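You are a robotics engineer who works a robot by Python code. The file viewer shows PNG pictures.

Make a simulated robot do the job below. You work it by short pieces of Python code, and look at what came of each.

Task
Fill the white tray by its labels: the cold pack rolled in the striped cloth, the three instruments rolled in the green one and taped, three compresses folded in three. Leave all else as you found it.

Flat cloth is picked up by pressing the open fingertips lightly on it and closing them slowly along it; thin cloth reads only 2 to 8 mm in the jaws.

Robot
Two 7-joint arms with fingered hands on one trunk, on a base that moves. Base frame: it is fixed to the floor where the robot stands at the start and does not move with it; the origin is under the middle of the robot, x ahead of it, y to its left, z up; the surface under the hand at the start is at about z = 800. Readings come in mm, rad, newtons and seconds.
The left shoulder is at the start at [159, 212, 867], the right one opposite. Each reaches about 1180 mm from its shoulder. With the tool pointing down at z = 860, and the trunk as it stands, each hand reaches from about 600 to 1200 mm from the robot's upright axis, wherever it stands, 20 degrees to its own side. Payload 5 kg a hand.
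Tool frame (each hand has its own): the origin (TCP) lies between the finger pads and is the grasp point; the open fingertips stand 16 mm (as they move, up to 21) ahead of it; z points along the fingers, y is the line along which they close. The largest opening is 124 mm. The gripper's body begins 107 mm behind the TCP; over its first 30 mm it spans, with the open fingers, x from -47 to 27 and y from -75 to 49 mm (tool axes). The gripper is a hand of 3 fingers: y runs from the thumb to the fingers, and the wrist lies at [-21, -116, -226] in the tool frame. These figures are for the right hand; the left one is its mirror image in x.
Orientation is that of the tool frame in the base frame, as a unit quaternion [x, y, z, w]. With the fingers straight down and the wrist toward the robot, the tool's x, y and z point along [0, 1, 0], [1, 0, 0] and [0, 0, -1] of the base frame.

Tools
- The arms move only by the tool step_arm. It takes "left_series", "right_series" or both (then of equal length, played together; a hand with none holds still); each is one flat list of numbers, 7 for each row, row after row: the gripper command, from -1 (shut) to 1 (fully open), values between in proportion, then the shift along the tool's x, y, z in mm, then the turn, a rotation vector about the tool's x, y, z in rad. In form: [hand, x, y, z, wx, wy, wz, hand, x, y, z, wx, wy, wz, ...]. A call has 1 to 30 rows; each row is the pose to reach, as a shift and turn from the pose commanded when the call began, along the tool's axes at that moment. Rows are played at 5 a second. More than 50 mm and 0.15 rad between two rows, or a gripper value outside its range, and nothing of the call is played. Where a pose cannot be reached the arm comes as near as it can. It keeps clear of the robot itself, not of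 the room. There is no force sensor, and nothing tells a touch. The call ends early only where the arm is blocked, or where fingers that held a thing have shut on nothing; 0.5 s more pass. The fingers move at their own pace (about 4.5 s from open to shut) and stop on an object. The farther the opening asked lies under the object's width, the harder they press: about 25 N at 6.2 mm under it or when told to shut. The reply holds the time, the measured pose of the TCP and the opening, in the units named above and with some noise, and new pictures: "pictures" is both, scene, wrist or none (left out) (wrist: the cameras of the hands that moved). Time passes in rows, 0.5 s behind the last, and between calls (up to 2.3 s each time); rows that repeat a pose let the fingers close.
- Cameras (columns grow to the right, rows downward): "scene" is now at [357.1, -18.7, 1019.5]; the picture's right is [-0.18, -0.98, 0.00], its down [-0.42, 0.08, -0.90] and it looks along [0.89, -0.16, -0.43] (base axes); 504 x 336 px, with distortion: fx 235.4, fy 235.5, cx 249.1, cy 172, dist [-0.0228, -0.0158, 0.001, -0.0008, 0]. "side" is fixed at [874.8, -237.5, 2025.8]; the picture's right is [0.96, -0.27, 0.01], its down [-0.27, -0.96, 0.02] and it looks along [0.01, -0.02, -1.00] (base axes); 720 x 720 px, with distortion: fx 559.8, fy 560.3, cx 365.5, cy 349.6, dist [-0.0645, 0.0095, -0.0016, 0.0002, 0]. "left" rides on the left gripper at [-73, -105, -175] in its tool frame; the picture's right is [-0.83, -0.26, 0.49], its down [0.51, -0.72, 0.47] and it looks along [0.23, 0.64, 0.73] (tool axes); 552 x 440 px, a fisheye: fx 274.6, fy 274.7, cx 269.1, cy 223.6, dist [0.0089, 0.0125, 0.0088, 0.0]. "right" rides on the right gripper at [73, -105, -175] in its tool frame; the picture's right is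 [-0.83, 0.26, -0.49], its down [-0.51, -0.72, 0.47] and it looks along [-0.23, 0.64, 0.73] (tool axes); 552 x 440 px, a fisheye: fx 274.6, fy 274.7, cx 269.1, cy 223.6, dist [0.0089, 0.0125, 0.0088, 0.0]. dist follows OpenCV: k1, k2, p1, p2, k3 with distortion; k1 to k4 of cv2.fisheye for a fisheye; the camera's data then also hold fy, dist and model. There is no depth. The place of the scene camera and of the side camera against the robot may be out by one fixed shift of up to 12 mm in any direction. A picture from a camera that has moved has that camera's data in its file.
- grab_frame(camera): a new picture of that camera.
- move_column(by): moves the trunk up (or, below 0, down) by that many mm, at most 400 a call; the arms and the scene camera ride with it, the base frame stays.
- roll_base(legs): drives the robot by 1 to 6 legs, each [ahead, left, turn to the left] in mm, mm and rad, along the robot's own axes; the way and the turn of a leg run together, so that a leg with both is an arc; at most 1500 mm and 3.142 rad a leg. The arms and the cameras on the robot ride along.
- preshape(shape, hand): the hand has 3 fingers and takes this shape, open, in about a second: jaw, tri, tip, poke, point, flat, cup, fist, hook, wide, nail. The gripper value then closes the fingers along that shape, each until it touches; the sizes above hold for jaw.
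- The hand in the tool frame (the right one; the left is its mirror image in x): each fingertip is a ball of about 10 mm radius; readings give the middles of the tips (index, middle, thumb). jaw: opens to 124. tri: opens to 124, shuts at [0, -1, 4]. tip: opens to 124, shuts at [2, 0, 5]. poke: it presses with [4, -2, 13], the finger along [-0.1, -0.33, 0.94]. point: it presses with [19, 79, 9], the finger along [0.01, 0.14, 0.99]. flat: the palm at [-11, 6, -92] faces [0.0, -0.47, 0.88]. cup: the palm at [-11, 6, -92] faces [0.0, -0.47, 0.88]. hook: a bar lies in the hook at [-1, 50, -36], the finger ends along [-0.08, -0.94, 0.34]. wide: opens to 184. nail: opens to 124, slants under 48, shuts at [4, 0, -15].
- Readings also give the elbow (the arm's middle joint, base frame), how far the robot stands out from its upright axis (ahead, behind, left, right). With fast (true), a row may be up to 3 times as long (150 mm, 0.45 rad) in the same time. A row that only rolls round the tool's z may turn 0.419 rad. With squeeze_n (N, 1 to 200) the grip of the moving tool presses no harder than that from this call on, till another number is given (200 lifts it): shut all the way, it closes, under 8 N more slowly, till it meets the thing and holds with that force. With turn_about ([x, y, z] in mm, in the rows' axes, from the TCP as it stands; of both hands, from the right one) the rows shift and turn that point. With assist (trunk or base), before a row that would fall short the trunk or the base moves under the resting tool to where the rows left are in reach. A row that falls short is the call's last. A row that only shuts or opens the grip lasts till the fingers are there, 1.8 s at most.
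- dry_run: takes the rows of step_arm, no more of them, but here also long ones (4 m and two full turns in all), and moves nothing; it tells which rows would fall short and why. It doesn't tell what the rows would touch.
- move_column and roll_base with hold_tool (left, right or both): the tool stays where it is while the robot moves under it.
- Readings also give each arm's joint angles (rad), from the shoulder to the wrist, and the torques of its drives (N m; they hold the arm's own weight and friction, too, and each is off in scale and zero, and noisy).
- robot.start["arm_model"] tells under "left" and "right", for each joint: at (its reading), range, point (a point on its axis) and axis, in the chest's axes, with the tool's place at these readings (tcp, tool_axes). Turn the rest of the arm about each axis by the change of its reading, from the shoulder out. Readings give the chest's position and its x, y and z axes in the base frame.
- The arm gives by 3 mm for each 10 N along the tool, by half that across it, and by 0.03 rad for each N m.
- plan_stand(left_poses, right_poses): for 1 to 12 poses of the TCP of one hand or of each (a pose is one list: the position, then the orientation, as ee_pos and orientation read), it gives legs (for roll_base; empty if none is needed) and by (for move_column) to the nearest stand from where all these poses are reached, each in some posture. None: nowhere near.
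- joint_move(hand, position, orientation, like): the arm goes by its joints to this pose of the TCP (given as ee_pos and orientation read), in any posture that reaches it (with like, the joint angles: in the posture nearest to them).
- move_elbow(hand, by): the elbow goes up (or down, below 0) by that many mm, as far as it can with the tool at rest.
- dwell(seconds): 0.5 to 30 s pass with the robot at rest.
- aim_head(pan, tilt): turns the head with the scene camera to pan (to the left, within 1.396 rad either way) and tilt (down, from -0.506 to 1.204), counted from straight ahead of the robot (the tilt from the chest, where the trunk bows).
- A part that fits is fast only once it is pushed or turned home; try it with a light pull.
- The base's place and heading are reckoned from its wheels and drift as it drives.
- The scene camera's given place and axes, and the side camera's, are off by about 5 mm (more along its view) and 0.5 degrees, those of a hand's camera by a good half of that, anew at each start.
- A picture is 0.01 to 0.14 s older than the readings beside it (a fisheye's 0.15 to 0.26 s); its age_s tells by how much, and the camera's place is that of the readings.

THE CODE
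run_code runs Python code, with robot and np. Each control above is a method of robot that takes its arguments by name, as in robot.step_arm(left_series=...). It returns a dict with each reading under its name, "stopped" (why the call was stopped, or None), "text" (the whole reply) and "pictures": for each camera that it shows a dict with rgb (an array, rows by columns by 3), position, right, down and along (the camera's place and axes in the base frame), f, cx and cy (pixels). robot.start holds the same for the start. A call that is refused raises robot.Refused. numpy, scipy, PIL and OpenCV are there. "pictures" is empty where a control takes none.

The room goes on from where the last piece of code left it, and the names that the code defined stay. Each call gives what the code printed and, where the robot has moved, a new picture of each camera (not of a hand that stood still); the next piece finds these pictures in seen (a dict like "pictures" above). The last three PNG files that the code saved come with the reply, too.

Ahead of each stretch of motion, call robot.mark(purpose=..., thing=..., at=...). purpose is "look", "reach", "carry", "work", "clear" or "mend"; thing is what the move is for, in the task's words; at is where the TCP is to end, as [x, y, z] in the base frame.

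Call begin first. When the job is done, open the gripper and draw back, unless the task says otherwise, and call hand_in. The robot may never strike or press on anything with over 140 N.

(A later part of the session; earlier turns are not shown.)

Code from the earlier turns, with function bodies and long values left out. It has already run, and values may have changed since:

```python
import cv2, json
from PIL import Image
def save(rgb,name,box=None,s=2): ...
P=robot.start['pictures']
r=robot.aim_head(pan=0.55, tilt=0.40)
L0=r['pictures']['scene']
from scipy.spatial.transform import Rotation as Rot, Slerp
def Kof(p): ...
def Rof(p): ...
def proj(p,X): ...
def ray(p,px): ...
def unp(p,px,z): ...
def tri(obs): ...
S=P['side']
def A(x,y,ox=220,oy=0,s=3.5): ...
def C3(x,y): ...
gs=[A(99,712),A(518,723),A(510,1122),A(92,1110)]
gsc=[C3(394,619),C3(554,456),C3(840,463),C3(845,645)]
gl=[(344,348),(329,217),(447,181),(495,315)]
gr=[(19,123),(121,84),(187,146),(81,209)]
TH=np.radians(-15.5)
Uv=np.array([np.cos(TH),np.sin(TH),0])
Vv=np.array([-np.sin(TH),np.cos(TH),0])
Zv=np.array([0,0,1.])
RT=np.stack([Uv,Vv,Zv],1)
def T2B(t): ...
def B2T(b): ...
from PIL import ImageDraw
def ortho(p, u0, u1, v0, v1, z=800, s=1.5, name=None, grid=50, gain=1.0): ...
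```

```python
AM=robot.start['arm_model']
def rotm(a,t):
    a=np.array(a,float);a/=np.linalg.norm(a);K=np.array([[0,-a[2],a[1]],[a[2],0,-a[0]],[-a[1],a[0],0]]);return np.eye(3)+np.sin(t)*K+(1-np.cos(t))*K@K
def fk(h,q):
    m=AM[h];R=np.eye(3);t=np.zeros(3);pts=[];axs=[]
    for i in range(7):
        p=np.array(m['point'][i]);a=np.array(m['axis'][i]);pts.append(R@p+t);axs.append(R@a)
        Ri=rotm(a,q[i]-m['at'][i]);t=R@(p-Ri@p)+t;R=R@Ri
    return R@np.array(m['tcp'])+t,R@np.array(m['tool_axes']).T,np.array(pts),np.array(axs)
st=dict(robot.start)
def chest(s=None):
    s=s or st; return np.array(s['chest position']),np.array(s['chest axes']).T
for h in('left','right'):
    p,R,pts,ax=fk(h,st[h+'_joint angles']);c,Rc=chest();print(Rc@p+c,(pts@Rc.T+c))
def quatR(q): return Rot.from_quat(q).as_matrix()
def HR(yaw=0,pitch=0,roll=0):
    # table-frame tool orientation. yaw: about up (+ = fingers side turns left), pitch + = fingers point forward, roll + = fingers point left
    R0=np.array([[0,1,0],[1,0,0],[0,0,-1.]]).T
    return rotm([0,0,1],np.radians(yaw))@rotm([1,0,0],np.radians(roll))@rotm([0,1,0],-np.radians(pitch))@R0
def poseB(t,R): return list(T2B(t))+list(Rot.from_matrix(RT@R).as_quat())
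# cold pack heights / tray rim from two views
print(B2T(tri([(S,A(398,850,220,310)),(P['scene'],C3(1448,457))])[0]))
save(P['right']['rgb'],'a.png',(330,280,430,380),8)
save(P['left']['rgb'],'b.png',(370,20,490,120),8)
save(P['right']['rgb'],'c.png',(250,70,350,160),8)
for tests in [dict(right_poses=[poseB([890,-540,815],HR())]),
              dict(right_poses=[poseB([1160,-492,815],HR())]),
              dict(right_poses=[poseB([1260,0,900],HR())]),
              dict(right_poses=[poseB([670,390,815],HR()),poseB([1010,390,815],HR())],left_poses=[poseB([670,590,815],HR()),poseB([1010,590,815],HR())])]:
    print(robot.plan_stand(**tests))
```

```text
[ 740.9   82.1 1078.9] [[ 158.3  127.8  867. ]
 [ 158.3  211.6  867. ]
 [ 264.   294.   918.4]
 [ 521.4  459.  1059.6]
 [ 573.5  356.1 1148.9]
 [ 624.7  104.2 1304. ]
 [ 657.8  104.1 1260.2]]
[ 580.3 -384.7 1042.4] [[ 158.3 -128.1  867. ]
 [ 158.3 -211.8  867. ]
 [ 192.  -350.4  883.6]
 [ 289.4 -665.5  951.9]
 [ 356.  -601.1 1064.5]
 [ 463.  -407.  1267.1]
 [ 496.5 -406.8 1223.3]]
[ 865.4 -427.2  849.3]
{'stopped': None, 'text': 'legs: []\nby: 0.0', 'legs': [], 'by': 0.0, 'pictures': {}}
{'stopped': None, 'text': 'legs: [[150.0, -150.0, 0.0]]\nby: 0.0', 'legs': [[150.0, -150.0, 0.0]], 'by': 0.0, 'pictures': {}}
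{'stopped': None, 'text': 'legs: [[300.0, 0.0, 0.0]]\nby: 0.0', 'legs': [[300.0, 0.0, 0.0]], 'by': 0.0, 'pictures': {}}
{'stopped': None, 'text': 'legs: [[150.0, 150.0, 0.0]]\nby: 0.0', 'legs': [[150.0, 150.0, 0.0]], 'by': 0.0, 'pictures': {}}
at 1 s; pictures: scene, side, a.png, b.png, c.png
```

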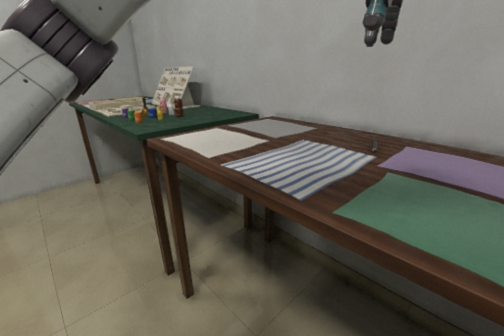

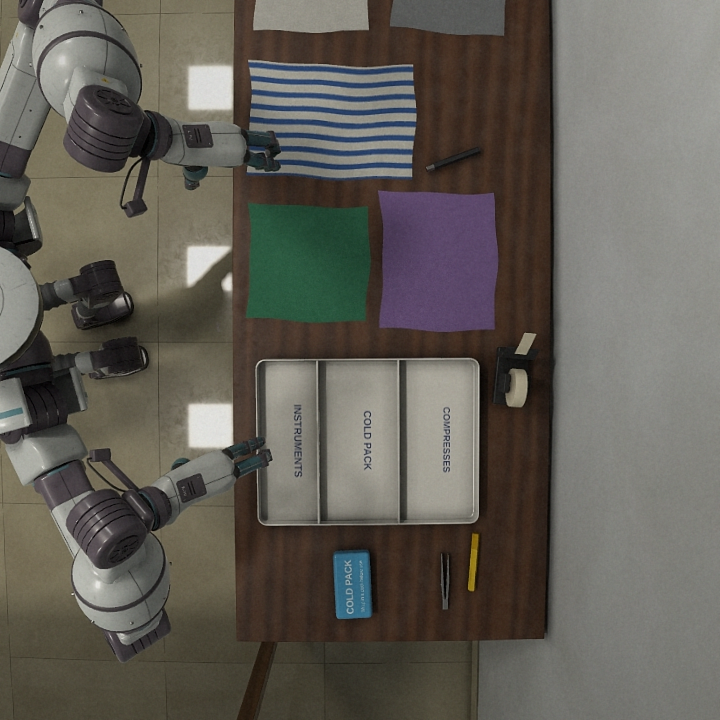

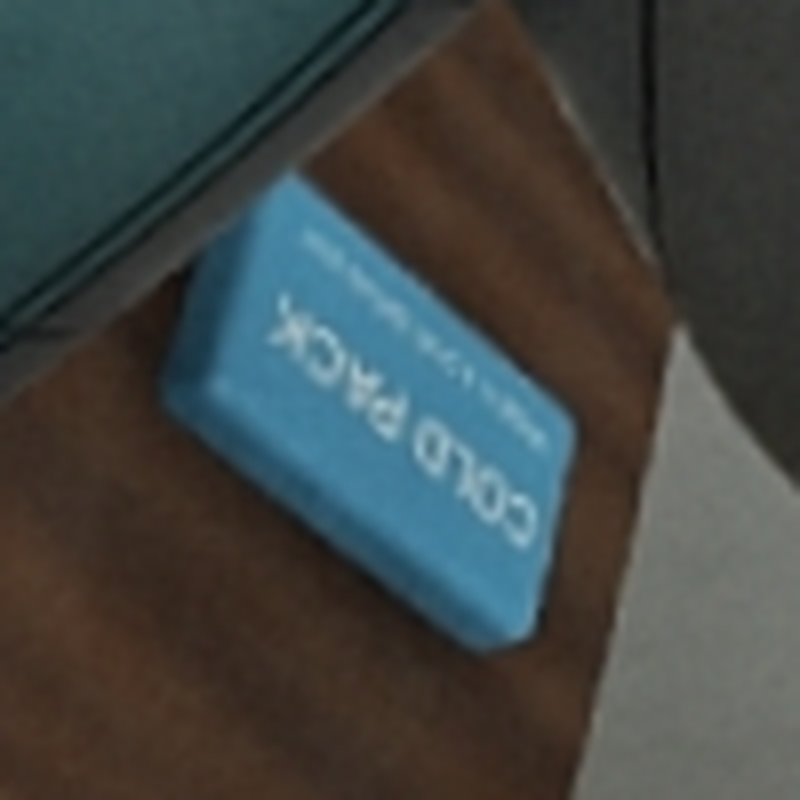

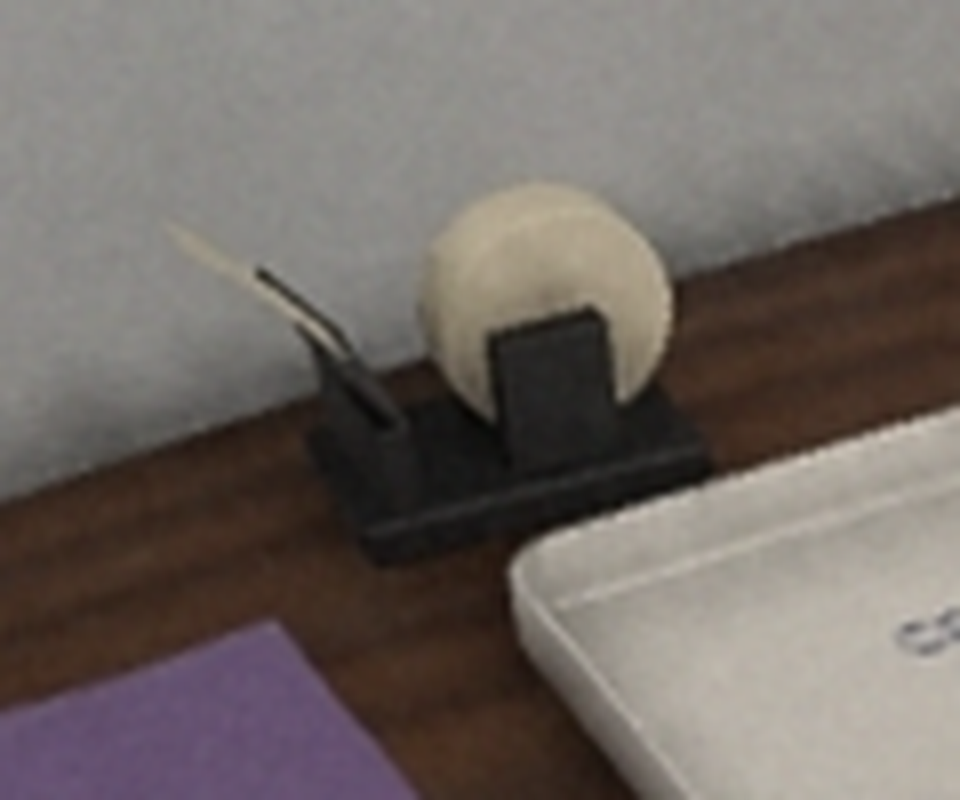

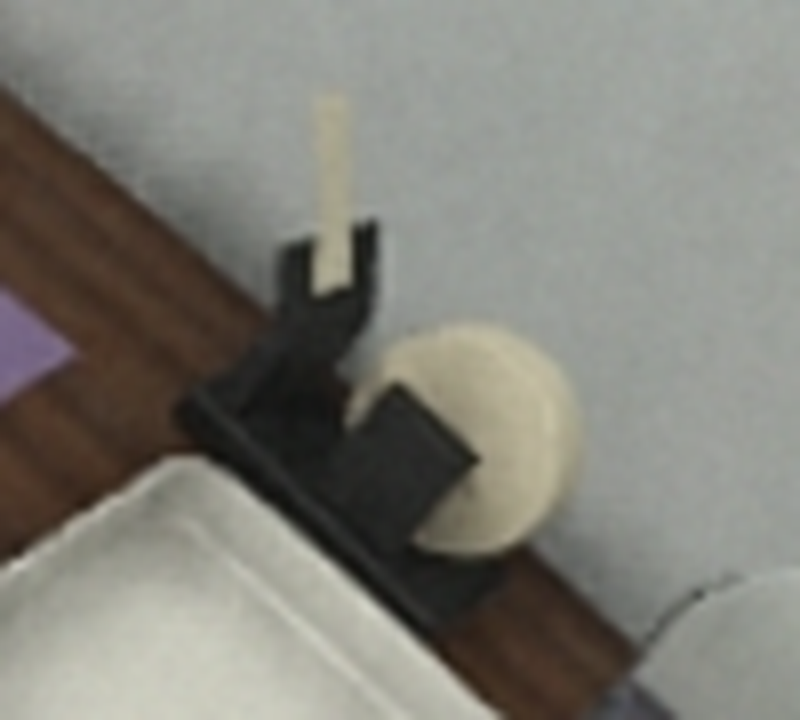

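```python
def upd(r):
    for k,v in r.items():
        if k not in('pictures','text'): st[k]=v
    return r
def show():
    for h in('left','right'):
        R=RT.T@quatR(st[h+'_orientation'])
        print(h,'T',B2T(st[h+'_ee_pos']),'open',st[h+'_opening'],'z-ax',np.round(R[:,2],2).tolist(),'y-ax',np.round(R[:,1],2).tolist(),'elbow',B2T(st[h+'_elbow']),'q',np.round(st[h+'_joint angles'],2).tolist())
    b=st['robot x, y, heading'];print('t',st['t'],'base',B2T([b[0],b[1],0])[:2],round(np.degrees(b[2]-TH),1),'chest',B2T(st['chest position']),'stopped',st['stopped'])
robot.mark(purpose="reach", thing="cold pack", at=list(T2B([890,-540,815])))
r=upd(robot.move_column(by=300,hold_tool='both'))
print(r['text']);show()
```

```text
t: 6.7
left_ee_pos: [741.1, 82.2, 1077.6]
left_orientation: [0.707, 0.707, -0.001, 0.002]
left_opening: 123.9
left_shape: jaw
left_fingertips: [[-9.3, 71.3, 4.2], [15.8, 71.2, 5.2], [-0.5, -70.8, 2.2]]
left_joint angles: [2.262, 0.74, -1.459, 1.977, 1.138, -1.501, 1.234]
left_joint torques: [38.7, -1.7, 17.44, -1.55, -1.15, 0.66, -0.04]
left_elbow: [457.1, 507.9, 1232.0]
right_ee_pos: [580.8, -384.9, 1041.9]
right_orientation: [0.708, 0.707, 0.003, -0.001]
right_opening: 123.9
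right_shape: jaw
right_fingertips: [[9.7, 70.5, 3.5], [-16.0, 72.3, 5.1], [0.1, -71.8, 2.3]]
right_joint angles: [2.34, 1.543, -1.553, 2.313, -1.864, 1.278, -2.325]
right_joint torques: [16.43, -4.27, 17.4, -3.08, -0.59, -1.16, -0.23]
right_elbow: [132.2, -688.9, 1187.0]
trunk travel left (down, up): [-370.0, 194.0]
robot x, y, heading: [3.8, -2.2, 0.002]
stands out: [840.0, 280.0, 590.0, 770.0]
chest position: [66.6, 0.0, 1185.6]
chest axes: [[0.8521, 0.0, -0.5233], [0.0, 1.0, 0.0], [0.5233, 0.0, 0.8521]]
head pan, tilt: [0.55, 0.401]
left T [ 692.2  277.3 1077.6] open 123.9 z-ax [0.0, -0.0, -1.0] y-ax [0.96, 0.27, 0.0] elbow [ 304.7  611.6 1232. ] q [2.26, 0.74, -1.46, 1.98, 1.14, -1.5, 1.23]
right T [ 662.5 -215.7 1041.9] open 123.9 z-ax [0.0, 0.01, -1.0] y-ax [0.96, 0.27, 0.0] elbow [ 311.5 -628.5 1187. ] q [2.34, 1.54, -1.55, 2.31, -1.86, 1.28, -2.33]
t 6.7 base [ 4.2 -1.1] 15.6 chest [  64.2   17.8 1185.6] stopped None
at 7 s; pictures: scene, side
```

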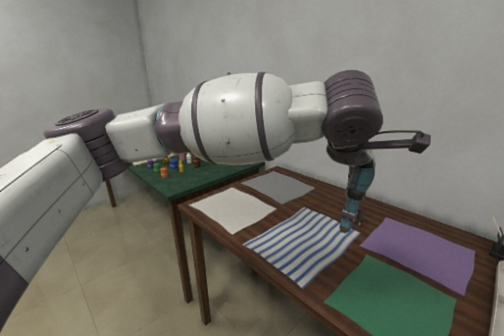

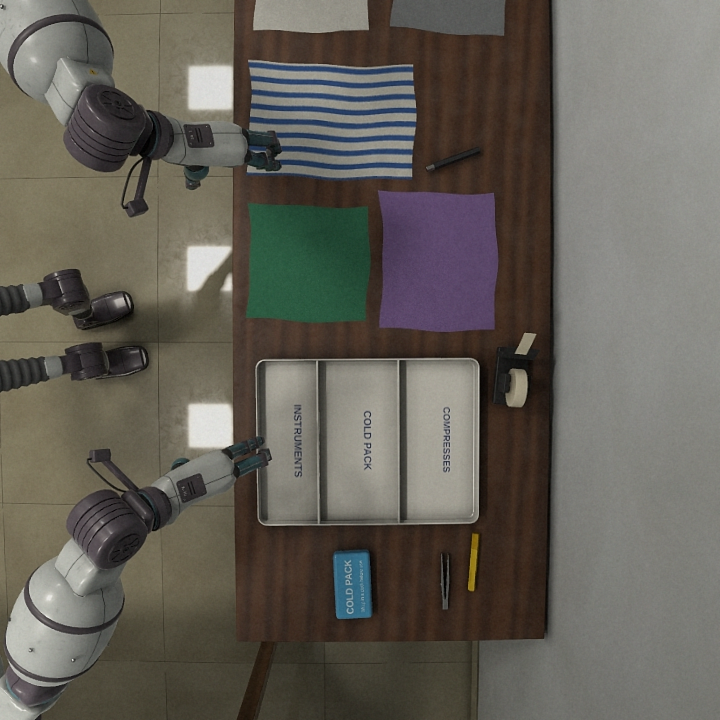

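```python
from scipy.optimize import least_squares
def chest_at(bu,bv,hd):  # chest pose in table frame for base at (bu,bv), heading hd deg (0 = facing table)
    b=st['robot x, y, heading'];c,Rc=chest();Rb=rotm([0,0,1],b[2]);cl=Rb.T@(c-np.array([b[0],b[1],0]));Rl=Rb.T@Rc
    Rn=rotm([0,0,1],np.radians(hd));return np.array([bu,bv,0])+Rn@cl,Rn@Rl
def ik(h,t,R,base=None,q0=None,w=0.5):
    if base is None: c,Rc=chest();c=B2T(c);Rc=RT.T@Rc
    else: c,Rc=chest_at(*base)
    rg=np.array(AM[h]['range']);q0=np.array(q0 if q0 is not None else st[h+'_joint angles'])
    q0=np.clip(q0,rg[:,0]+.03,rg[:,1]-.03)
    mid=rg.mean(1);hw=(rg[:,1]-rg[:,0])/2
    def f(q):
        p,Rq,_,_=fk(h,q);return np.r_[Rc@p+c-t,200*Rot.from_matrix(Rc@Rq@R.T).as_rotvec(),w*(q-q0),2*((q-mid)/hw)**5]
    s=least_squares(f,q0,bounds=(rg[:,0]+.02,rg[:,1]-.02));e=f(s.x);_,_,pts,_=fk(h,s.x)
    return s.x,np.linalg.norm(e[:3]),np.degrees(np.linalg.norm(e[3:6])/200),(pts@Rc.T+c)[3]
def chk(h,t,R,base=None):
    q,e,a,el=ik(h,np.array(t,float),R,base);print(h,t,base,'err %.0f %.0f'%(e,a),np.round(q,2).tolist(),'elb',el)
chk('right',[890,-540,815],HR())
chk('right',[890,-540,815],HR(),(150,0,0))
chk('right',[890,-540,815],HR(),(200,100,0))
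for b in[(150,490,0),(220,490,0),(280,490,0)]:
    for u in(670,1020):
        chk('right',[u,390,815],HR(),b); chk('right',[u,390,815],HR(0,-35),b); chk('right',[u,390,815],HR(0,35),b);chk('right',[u,390,815],HR(60,0),b)
chk('right',[1200,60,815],HR(),(330,180,0))
chk('right',[950,60,815],HR(),(330,180,0))
```

```text
right [890, -540, 815] None err 0 0 [1.94, 1.45, -1.65, 1.39, -1.74, 0.68, -2.83] elb [ 349.2 -611.6 1155.5]
right [890, -540, 815] (150, 0, 0) err 0 0 [2.0, 1.36, -1.72, 1.7, -1.94, 0.72, -2.63] elb [ 360.2 -670.9 1154.4]
right [890, -540, 815] (200, 100, 0) err 0 0 [1.93, 1.5, -1.65, 1.63, -1.74, 0.67, -2.92] elb [ 347.8 -584.3 1159. ]
right [670, 390, 815] (150, 490, 0) err 0 0 [1.99, 0.88, -1.85, 2.49, -2.57, 1.49, -1.41] elb [ 556.6  -66.7 1122.7]
right [670, 390, 815] (150, 490, 0) err 0 0 [2.04, 0.83, -1.74, 2.17, -1.78, 1.41, -1.78] elb [ 576.9  -48.9 1141.9]
right [670, 390, 815] (150, 490, 0) err 22 10 [2.31, 0.23, -2.55, 2.49, -2.84, 1.99, -0.53] elb [ 697.1  192.  1235.8]
right [670, 390, 815] (150, 490, 0) err 0 0 [2.17, 1.06, -1.99, 2.35, -2.09, 0.68, -2.72] elb [ 492.5 -120.9 1172.1]
right [1020, 390, 815] (150, 490, 0) err 0 0 [2.05, 0.62, -1.75, 1.6, -2.26, 1.05, -1.92] elb [ 636.7   29.3 1138.5]
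right [1020, 390, 815] (150, 490, 0) err 0 0 [2.03, 0.38, -1.66, 1.03, -1.6, 1.39, -2.49] elb [ 684.4  134.1 1132.1]
right [1020, 390, 815] (150, 490, 0) err 7 8 [2.45, 0.32, -2.55, 1.8, -2.84, 1.1, -0.8] elb [ 673.8  146.2 1296.6]
right [1020, 390, 815] (150, 490, 0) err 13 13 [2.42, 0.53, -2.36, 1.57, -1.57, 0.26, -2.98] elb [ 642.7   58.7 1276.3]
right [670, 390, 815] (220, 490, 0) err 33 9 [2.16, 0.76, -2.02, 2.49, -2.37, 1.48, -1.28] elb [ 669.3  -25.3 1174.8]
right [670, 390, 815] (220, 490, 0) err 0 0 [2.03, 0.87, -1.76, 2.33, -1.83, 1.42, -1.65] elb [ 632.8  -62.7 1137.7]
right [670, 390, 815] (220, 490, 0) err 69 11 [2.24, 0.2, -2.55, 2.49, -2.84, 1.99, -0.53] elb [ 772.6  205.9 1202.8]
right [670, 390, 815] (220, 490, 0) err 2 1 [2.06, 1.13, -1.92, 2.49, -2.21, 0.76, -2.64] elb [ 531.7 -138.6 1148.1]
right [1020, 390, 815] (220, 490, 0) err 0 0 [2.04, 0.71, -1.74, 1.81, -2.33, 1.14, -1.81] elb [ 684.    -3.9 1135.6]
right [1020, 390, 815] (220, 490, 0) err 0 0 [2.05, 0.52, -1.69, 1.33, -1.62, 1.38, -2.32] elb [ 731.4   74.5 1139.5]
right [1020, 390, 815] (220, 490, 0) err 9 9 [2.48, 0.35, -2.55, 1.97, -2.84, 1.25, -0.77] elb [ 737.9  135.9 1305.7]
right [1020, 390, 815] (220, 490, 0) err 9 9 [2.48, 0.59, -2.4, 1.72, -1.57, 0.26, -2.98] elb [ 693.3   32.9 1292.9]
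right [670, 390, 815] (280, 490, 0) err 55 17 [2.24, 0.59, -2.1, 2.49, -2.19, 1.51, -1.15] elb [ 771.8   37.2 1207.6]
right [670, 390, 815] (280, 490, 0) err 0 0 [2.01, 0.89, -1.78, 2.47, -1.88, 1.44, -1.53] elb [ 685.4  -69.1 1132.1]
right [670, 390, 815] (280, 490, 0) err 54 26 [-0.3, 0.31, -0.08, 2.49, -2.84, 0.13, -2.98] elb [ 39.5 137.6 847.3]
right [670, 390, 815] (280, 490, 0) err 25 9 [2.14, 1.14, -2.05, 2.49, -2.05, 0.67, -2.75] elb [ 589.1 -140.8 1163.7]
right [1020, 390, 815] (280, 490, 0) err 0 0 [2.02, 0.77, -1.75, 1.97, -2.39, 1.21, -1.73] elb [ 725.9  -26.4 1132.4]
right [1020, 390, 815] (280, 490, 0) err 0 0 [2.06, 0.61, -1.7, 1.55, -1.65, 1.38, -2.19] elb [ 771.4   36.5 1143.1]
right [1020, 390, 815] (280, 490, 0) err 10 10 [2.48, 0.35, -2.55, 2.12, -2.84, 1.38, -0.74] elb [ 796.4  133.2 1307.8]
right [1020, 390, 815] (280, 490, 0) err 5 5 [2.52, 0.64, -2.44, 1.84, -1.57, 0.25, -2.98] elb [ 736.3   13.8 1305.9]
right [1200, 60, 815] (330, 180, 0) err 0 0 [2.04, 0.66, -1.74, 1.61, -2.25, 1.04, -1.95] elb [ 808.1 -294.  1137.6]
right [950, 60, 815] (330, 180, 0) err 0 0 [1.98, 0.9, -1.75, 2.28, -2.49, 1.34, -1.6] elb [ 728.6 -383.9 1121.9]
at 7 s; pictures: none, as the robot has not moved
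```

```python
CMD={};G={'left':1.0,'right':1.0}
def meas(h): return B2T(st[h+'_ee_pos']),RT.T@quatR(st[h+'_orientation'])
def sync(*hs):
    for h in hs or('left','right'): CMD[h]=meas(h)
sync()
def gv(mm): return float(np.clip(2*mm/124-1,-1,1))
def W(t,R=None,g=None): return (np.array(t,float),R,g)
def fill(h,wps):
    out=[(CMD[h][0],CMD[h][1],G[h])]
    for t,R,g in wps: out.append((np.array(t,float),out[-1][1] if R is None else R,out[-1][2] if g is None else g))
    return out
from scipy.interpolate import PchipInterpolator
def plan(paths,step=35,astep=0.11,ease=True,nmin=2,n=None):
    F={h:fill(h,w) for h,w in paths.items()};m=len(next(iter(F.values())))
    seg=np.zeros(m-1)
    for f in F.values():
        for i in range(m-1):
            seg[i]=max(seg[i],np.linalg.norm(f[i+1][0]-f[i][0])/step,Rot.from_matrix(f[i+1][1]@f[i][1].T).magnitude()/astep,1e-3)
    s=np.r_[0,np.cumsum(seg)];N=n or max(nmin,int(np.ceil(s[-1]+(1.5 if ease else 0))))
    while True:
        w=np.ones(N)
        if ease and N>=4: w[0]=w[-1]=0.4; w[1]=w[-2]=0.85
        ss=np.minimum(np.cumsum(w)/w.sum()*s[-1],s[-1]);rows={};ok=True
        for h,f in F.items():
            pp=PchipInterpolator(s,np.array([x[0] for x in f]))(ss);RR=Slerp(s,Rot.from_matrix([x[1] for x in f]))(ss).as_matrix();gg=np.interp(ss,s,[x[2] for x in f])
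            rows[h]=list(zip(pp,RR,gg));pr=[f[0]]+rows[h]
            for a,b in zip(pr[:-1],pr[1:]):
                if np.linalg.norm(a[0]-b[0])>48 or Rot.from_matrix(a[1]@b[1].T).magnitude()>0.145: ok=False
        if ok: return rows
        N+=1
def series(h,rows):
    p0,R0=CMD[h];o=[]
    for p,R,g in rows: o+=[float(np.clip(g,-1,1))]+list(map(float,R0.T@(p-p0)))+list(map(float,Rot.from_matrix(R0.T@R).as_rotvec()))
    return o
def play(rows,pictures='none',dry=False,**kw):
    n=len(next(iter(rows.values())))
    if dry:
        idx=np.unique(np.linspace(0,n-1,min(n,30)).round().astype(int))
        r=robot.dry_run(**{h+'_series':series(h,[v[i] for i in idx]) for h,v in rows.items()});print('dry',n,r['text']);return r
    nch=int(np.ceil(n/30));b=np.linspace(0,n,nch+1).round().astype(int)
    for k in range(nch):
        part={h:v[b[k]:b[k+1]] for h,v in rows.items()}
        r=upd(robot.step_arm(**{h+'_series':series(h,v) for h,v in part.items()},pictures=pictures if k==nch-1 else 'none',**kw))
        for h,v in part.items(): CMD[h]=(v[-1][0].copy(),v[-1][1]);G[h]=v[-1][2]
        if r['stopped'] or 'short' in r['text']:
            print('STOP',r['stopped'],r['text']);sync(*part.keys());break
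    return r
def go(left=None,right=None,step=35,astep=0.11,ease=True,n=None,**kw):
    paths={h:w for h,w in(('left',left),('right',right)) if w is not None}
    return play(plan(paths,step,astep,ease,n=n),**kw)
def mark(p,thing,t): robot.mark(purpose=p,thing=thing,at=[float(x) for x in T2B(t)])
def tips(h):
    p,R=meas(h);return np.array(st[h+'_fingertips'])@R.T+p
def cam(n): return robot.grab_frame(camera=n)['pictures'][n]
def over(p,pts,name,box=None,s=3,gain=1.0,rad=3):
    im=Image.fromarray(np.clip(p['rgb']*gain,0,255).astype(np.uint8));box=box or(0,0,im.width,im.height);im=im.crop(box);im=im.resize((int(im.width*s),int(im.height*s)),Image.LANCZOS);d=ImageDraw.Draw(im)
    if len(pts):
        for x,y in proj(p,T2B(np.array(pts,float))):
            x=(x+.5-box[0])*s;y=(y+.5-box[1])*s;d.ellipse([x-rad,y-rad,x+rad,y+rad],outline=(255,0,0),width=2)
    im.save(name)
mark('reach','cold pack',[888,-535,890])
wp=[W([850,-490,960],HR(4)),W([888,-535,890],HR(2.5))]
go(right=wp,dry=True)
r=go(right=wp);show()
R1=cam('right');S1=cam('side')
ortho(R1,780,1250,-700,-380,z=826,s=2.5,name='a.png',grid=20)
over(R1,tips('right'),'b.png',s=2)
over(S1,tips('right'),'c.png',box=(270,500,430,660),s=6,gain=1.5)
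```

```text
dry 14 every row is in reach
right fingertips at the last pose, as now bent (base frame): [[785.0, -760.0, 889.0], [781.0, -784.0, 888.0], [644.0, -737.0, 890.0]]
left T [ 692.5  277.1 1078.7] open 123.9 z-ax [0.0, -0.0, -1.0] y-ax [0.96, 0.27, 0.0] elbow [ 304.8  611.8 1232.9] q [2.26, 0.74, -1.46, 1.98, 1.14, -1.5, 1.23]
right T [ 889.7 -535.2  891.9] open 123.9 z-ax [0.0, -0.0, -1.0] y-ax [1.0, 0.05, 0.0] elbow [ 338.2 -617.2 1171. ] q [2.09, 1.48, -1.67, 1.42, -1.69, 0.81, -2.92]
t 9.8 base [ 4.2 -1.1] 15.6 chest [  64.2   17.8 1187.1] stopped None
at 10 s; pictures: scene, right, side, a.png, b.png, c.png
```

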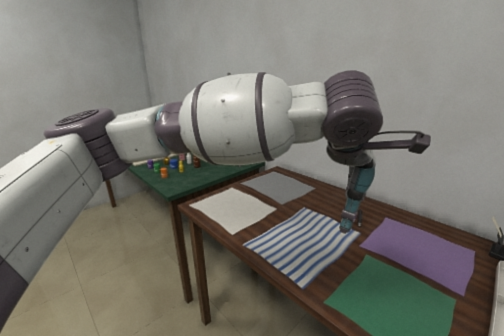

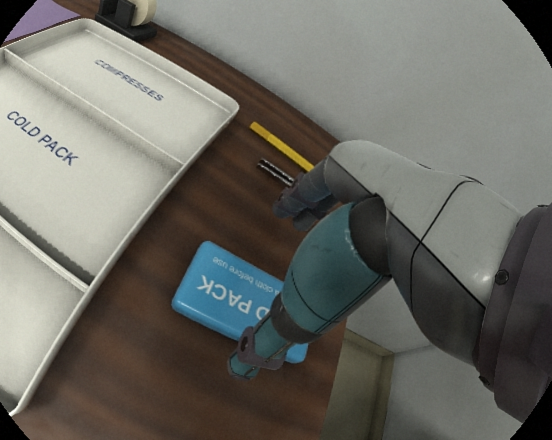

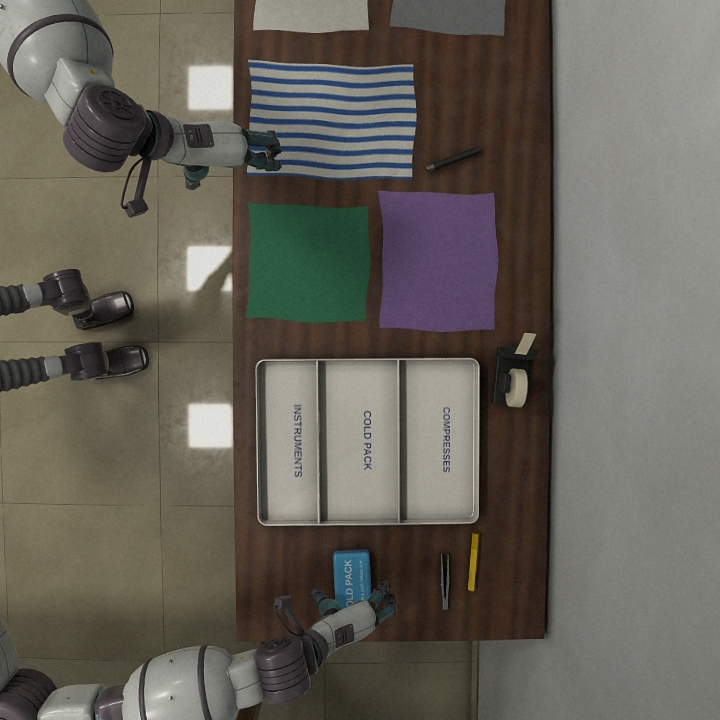

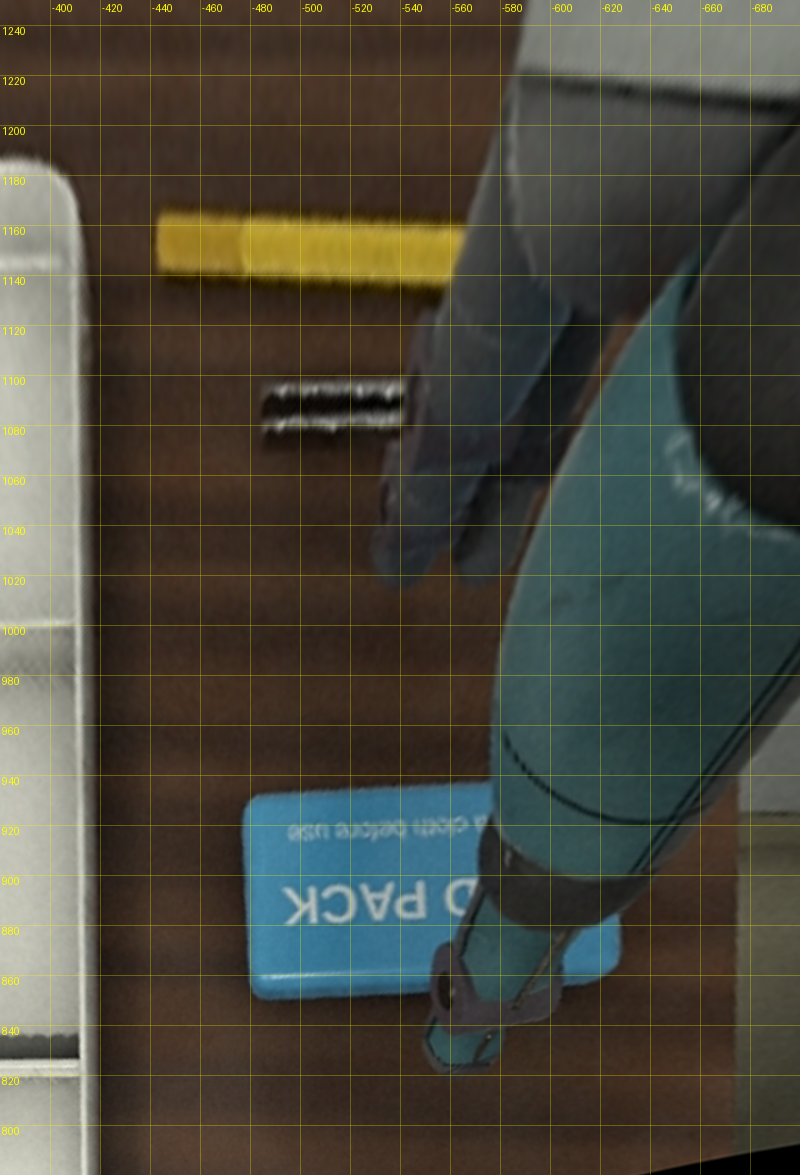

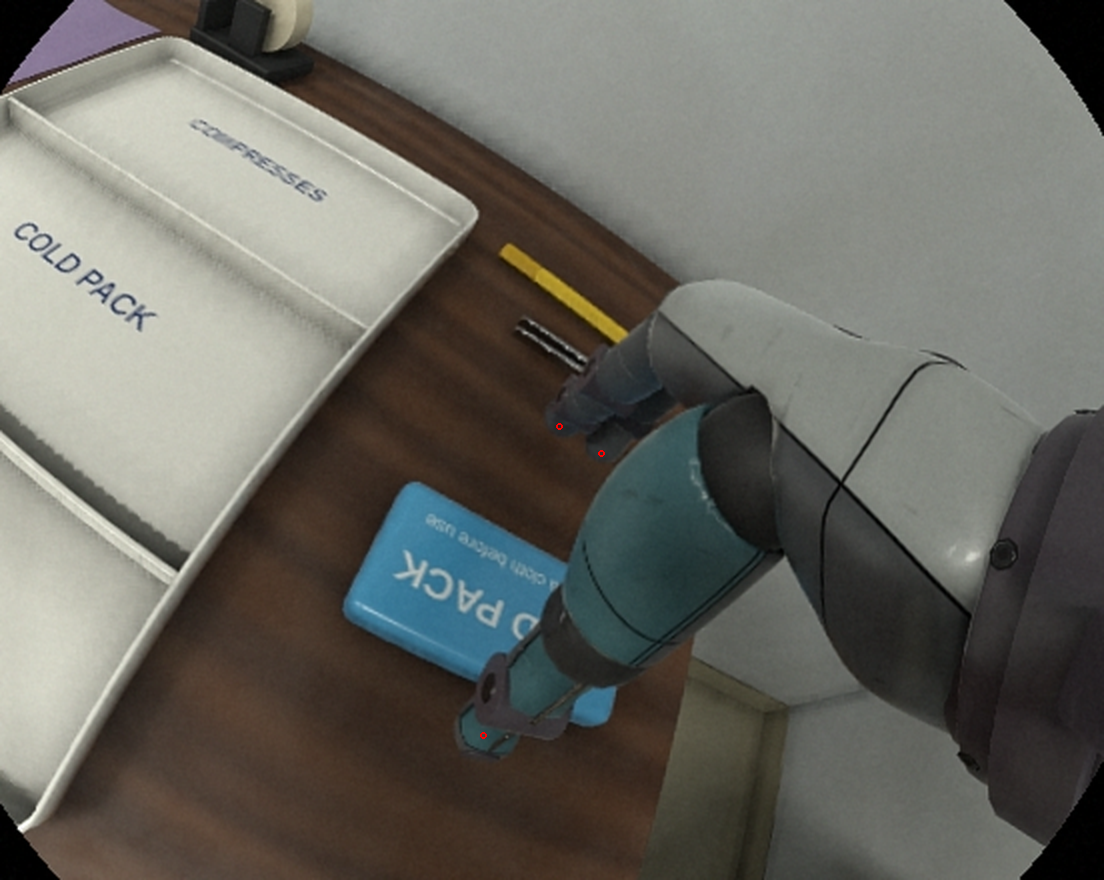

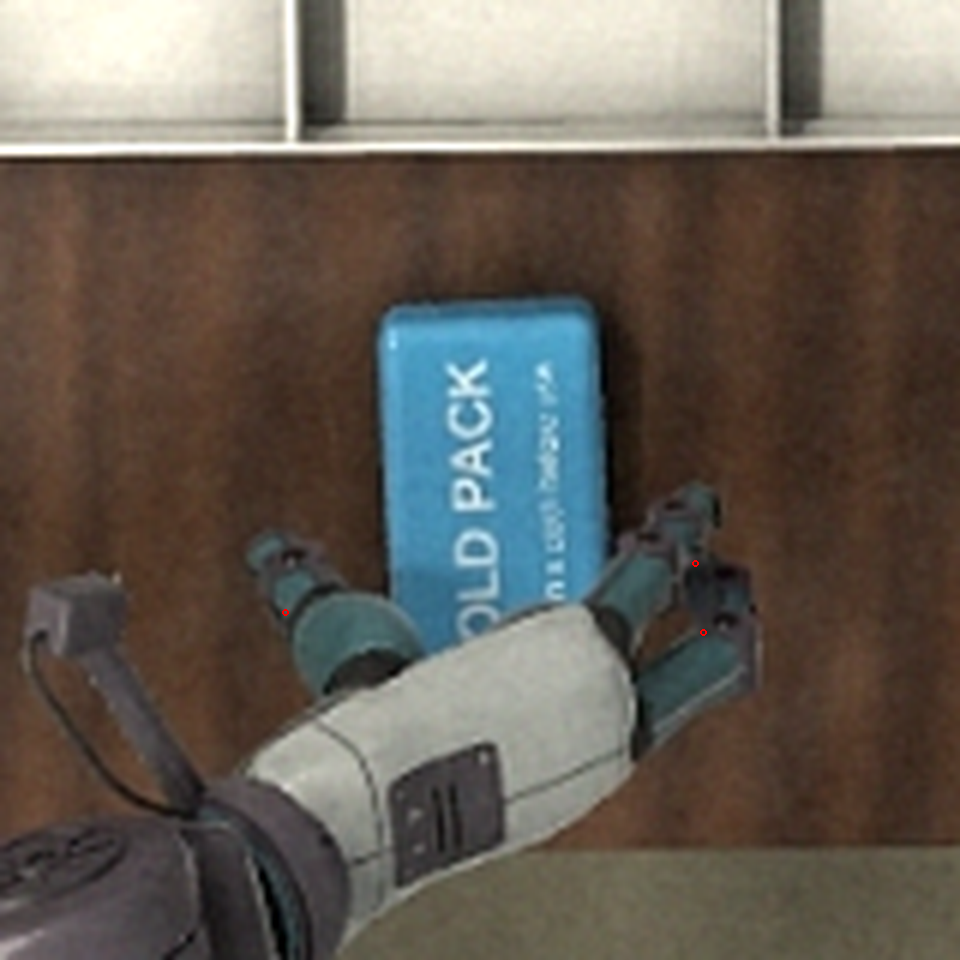

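```python
sync('right')
mark('reach','cold pack',[896,-550,821])
r=go(right=[W([896,-550,850],HR(2.5),gv(112)),W([896,-550,821],None,gv(102))],step=25);show();print(st['right_fingertips'],st['right_joint torques'])
r=go(right=[W([896,-550,821],None,-1)],n=1,squeeze_n=15);show();print(st['right_fingertips'],st['right_joint torques'])
R2=cam('right');over(R2,tips('right'),'b.png',s=2)
```

```text
left T [ 692.4  277.1 1079. ] open 123.9 z-ax [0.0, -0.0, -1.0] y-ax [0.96, 0.27, 0.0] elbow [ 304.8  611.8 1232.9] q [2.26, 0.74, -1.46, 1.98, 1.14, -1.5, 1.23]
right T [ 895.6 -549.9  821.3] open 105.3 z-ax [-0.0, -0.0, -1.0] y-ax [1.0, 0.04, -0.0] elbow [ 353.8 -609.5 1159. ] q [1.98, 1.44, -1.69, 1.34, -1.64, 0.68, -2.95]
t 11.3 base [ 4.2 -1.1] 15.6 chest [  64.    17.7 1187.1] stopped None
[[8.1, 59.3, 5.4], [-14.9, 61.6, 5.0], [0.2, -58.7, 4.1]] [22.66, 7.5, 19.23, -1.82, 0.02, -1.5, -0.2]
left T [ 692.4  277.1 1079. ] open 123.9 z-ax [0.0, -0.0, -1.0] y-ax [0.96, 0.27, 0.0] elbow [ 304.8  611.8 1232.9] q [2.26, 0.74, -1.46, 1.98, 1.14, -1.5, 1.23]
right T [ 895.6 -550.   821.4] open 74.1 z-ax [-0.0, -0.0, -1.0] y-ax [1.0, 0.04, -0.0] elbow [ 353.8 -609.5 1159. ] q [1.98, 1.44, -1.69, 1.34, -1.64, 0.68, -2.95]
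t 13.4 base [ 4.2 -1.1] 15.6 chest [  64.1   17.7 1187.1] stopped None
[[9.3, 43.0, 5.2], [-15.3, 42.8, 4.9], [-0.1, -50.9, 4.6]] [23.0, 7.09, 19.23, -2.23, 0.19, -1.43, -0.29]
at 13 s; pictures: scene, right, side, b.png
```

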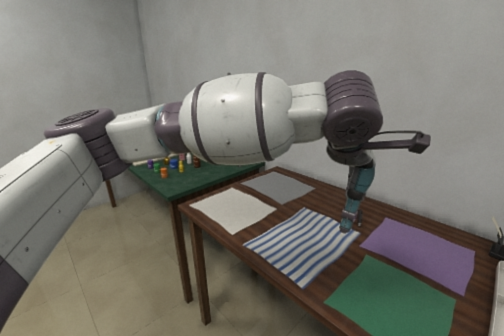

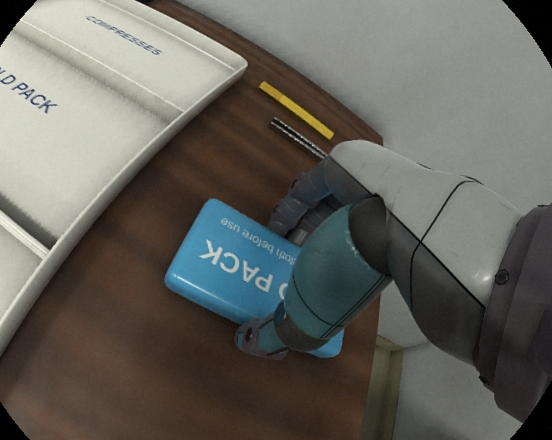

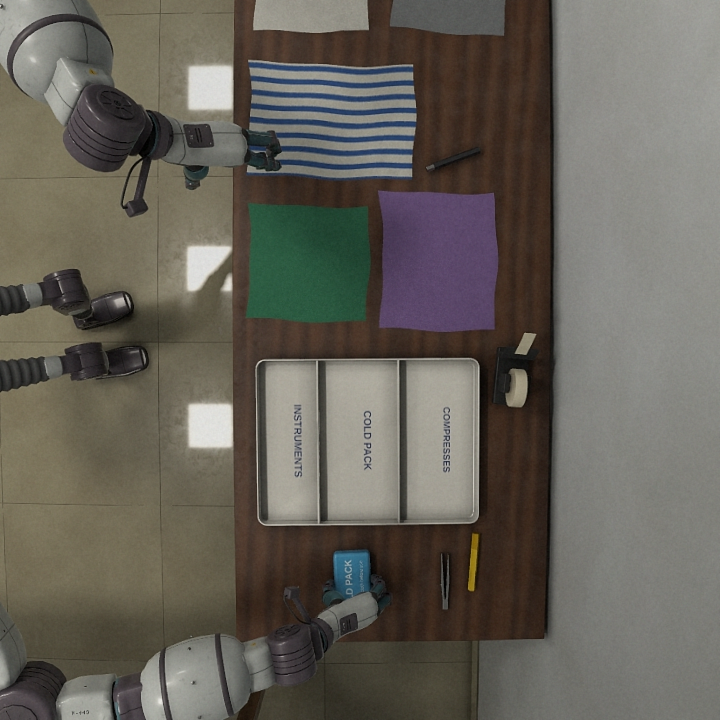

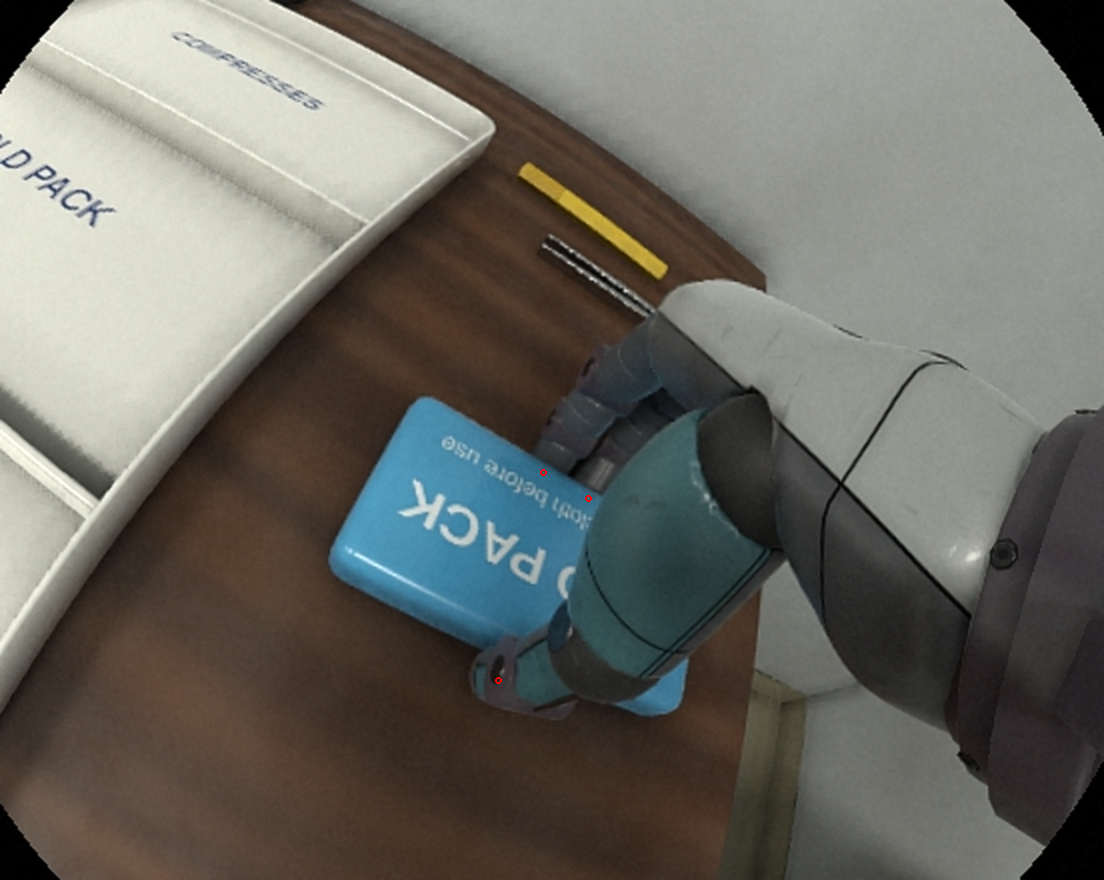

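```python
print(seen['scene']['position'],np.round(seen['scene']['along'],3).tolist())
def D2(x,y): return ((x+.5)/2-.5,(y+.5)/2-.5)
X,e=tri([(R1,D2(408,552)),(R2,D2(415,482)),(P['right'],(368,315))]);print(B2T(X),e)
def base():
    b=st['robot x, y, heading'];t=B2T([b[0],b[1],0]);return t[0],t[1],np.degrees(b[2]-TH)
def RF(p,R=None,g=None):
    # pose given in the robot's own frame -> table frame waypoint
    bu,bv,hd=base();Rz=rotm([0,0,1],np.radians(hd));return W(np.array([bu,bv,0])+Rz@np.array(p,float),None if R is None else Rz@R,g)
def drive(u,v,hd=0,**kw):
    bu,bv,h0=base();dth=np.radians(hd-h0);d=rotm([0,0,1],-np.radians(h0))@np.array([u-bu,v-bv,0])
    if abs(dth)>1e-3:
        M=np.array([[np.sin(dth),-(1-np.cos(dth))],[1-np.cos(dth),np.sin(dth)]])/dth;d=np.linalg.solve(M,d[:2])
    r=upd(robot.roll_base(legs=[[float(d[0]),float(d[1]),float(dth)]],**kw));sync();return r
sync('left')
mark('carry','cold pack',[830,475,823])
l0=CMD['left'][0]
rw=[W([893,-545,890]),W([830,-300,925],HR(8)),RF([720,-30,915],HR(0))]
lw=[W(l0),W((l0+RF([620,260,1000])[0])/2,HR(10)),RF([620,260,1000],HR(-12))]
go(right=rw,left=lw,dry=True)
r=go(right=rw,left=lw,step=42);show()
if not r['stopped']:
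    r=drive(110,475,0);show()
    r=upd(robot.aim_head(pan=0,tilt=0.85));print(np.round(r['pictures']['scene']['along'],3).tolist(),B2T(r['pictures']['scene']['position']))
```

```text
[ 245.8   55.8 1355.6] [0.785, 0.482, -0.39]
[ 894.4 -491.4  832.9] [array([-1.5, -4.4]), array([ 3.1, -6.1]), array([-0.9,  3.8])]
dry 25 every row is in reach
left fingertips at the last pose, as now bent (base frame): [[690.0, 235.0, 996.0], [695.0, 260.0, 995.0], [552.0, 273.0, 998.0]]
right fingertips at the last pose, as now bent (base frame): [[769.0, -21.0, 912.0], [769.0, -45.0, 912.0], [674.0, -30.0, 912.0]]
left T [ 531.3  415.9 1000. ] open 123.9 z-ax [-0.0, -0.0, -1.0] y-ax [1.0, 0.06, -0.0] elbow [  69.2  704.2 1182. ] q [2.13, 1.28, -1.45, 2.3, 1.18, -1.23, 0.88]
right T [708.4 165.2 916.3] open 73.3 z-ax [0.0, 0.0, -1.0] y-ax [0.96, 0.26, 0.01] elbow [ 593.6 -329.1 1170.1] q [2.11, 0.66, -1.64, 2.02, -2.26, 1.4, -1.7]
t 18.6 base [ 4.3 -1.2] 15.6 chest [  64.3   17.6 1186.5] stopped None
left T [730.1 733.4 999.9] open 123.9 z-ax [-0.0, -0.0, -1.0] y-ax [0.98, -0.21, -0.0] elbow [ 362.8 1135.2 1182. ] q [2.13, 1.28, -1.45, 2.3, 1.18, -1.23, 0.88]
right T [833.7 444.2 916.3] open 73.7 z-ax [0.01, 0.01, -1.0] y-ax [1.0, -0.01, 0.01] elbow [ 589.4   -0.5 1169.8] q [2.11, 0.66, -1.64, 2.02, -2.26, 1.4, -1.7]
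t 23.3 base [109.8 476. ] -0.3 chest [ 173.7  475.7 1186.6] stopped None
[0.637, -0.176, -0.751] [ 350.8  476.4 1310.4]
at 25 s; pictures: scene, right, left, side
```

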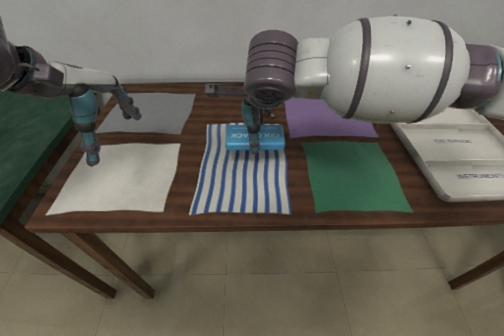

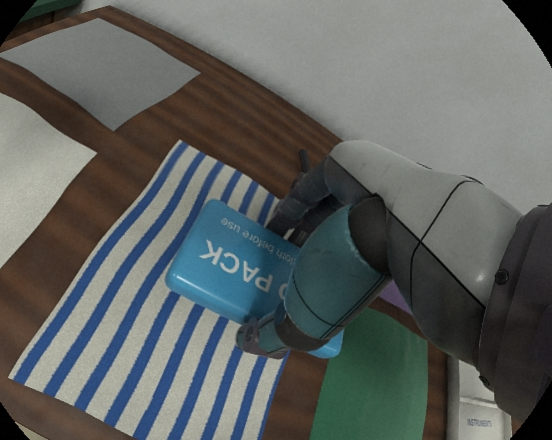

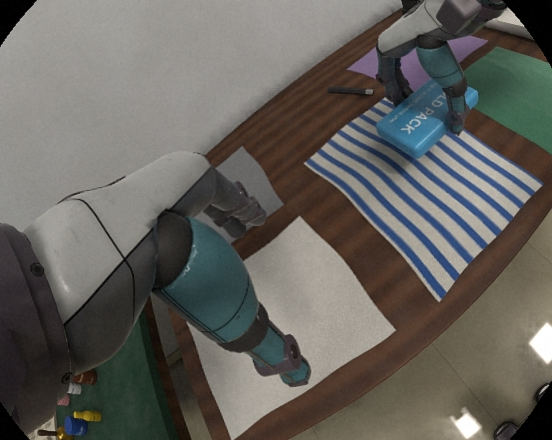

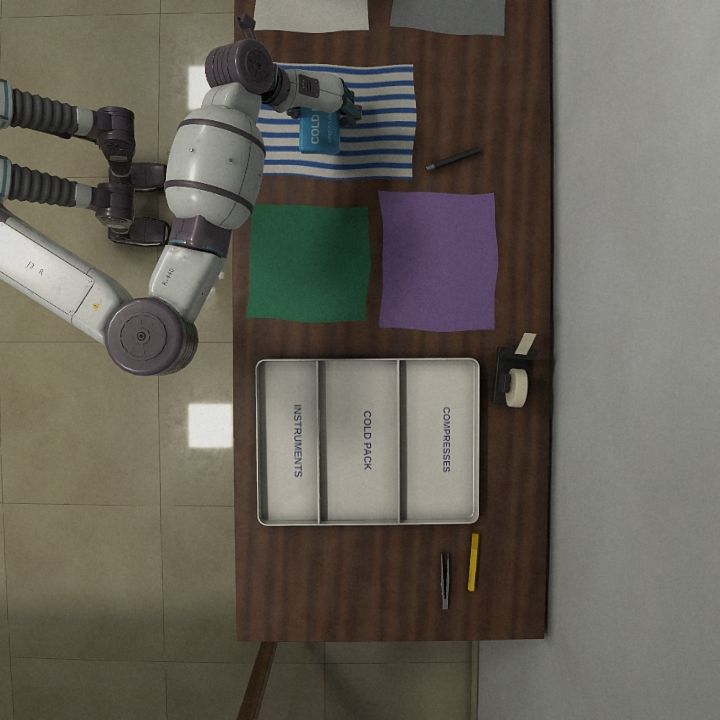

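```python
V3={k:cam(k) for k in('left','right','scene','side')}
def multi(pics,u0,u1,v0,v1,z=800,s=1.5,name='a.png',grid=50,gain=1.0,cols=None):
    ims=[ortho(p,u0,u1,v0,v1,z,s,None,grid,gain) for p in pics];cols=cols or len(ims);rows=int(np.ceil(len(ims)/cols))
    O=Image.new('RGB',((ims[0].width+4)*cols,(ims[0].height+4)*rows))
    for i,im in enumerate(ims): O.paste(im,((i%cols)*(im.width+4),(i//cols)*(im.height+4)))
    O.save(name)
multi([V3['left'],V3['right'],V3['scene'],V3['side']],610,1060,310,700,z=801,s=1.6,cols=2,gain=1.1)
```

```text
at 25 s; pictures: a.png
```

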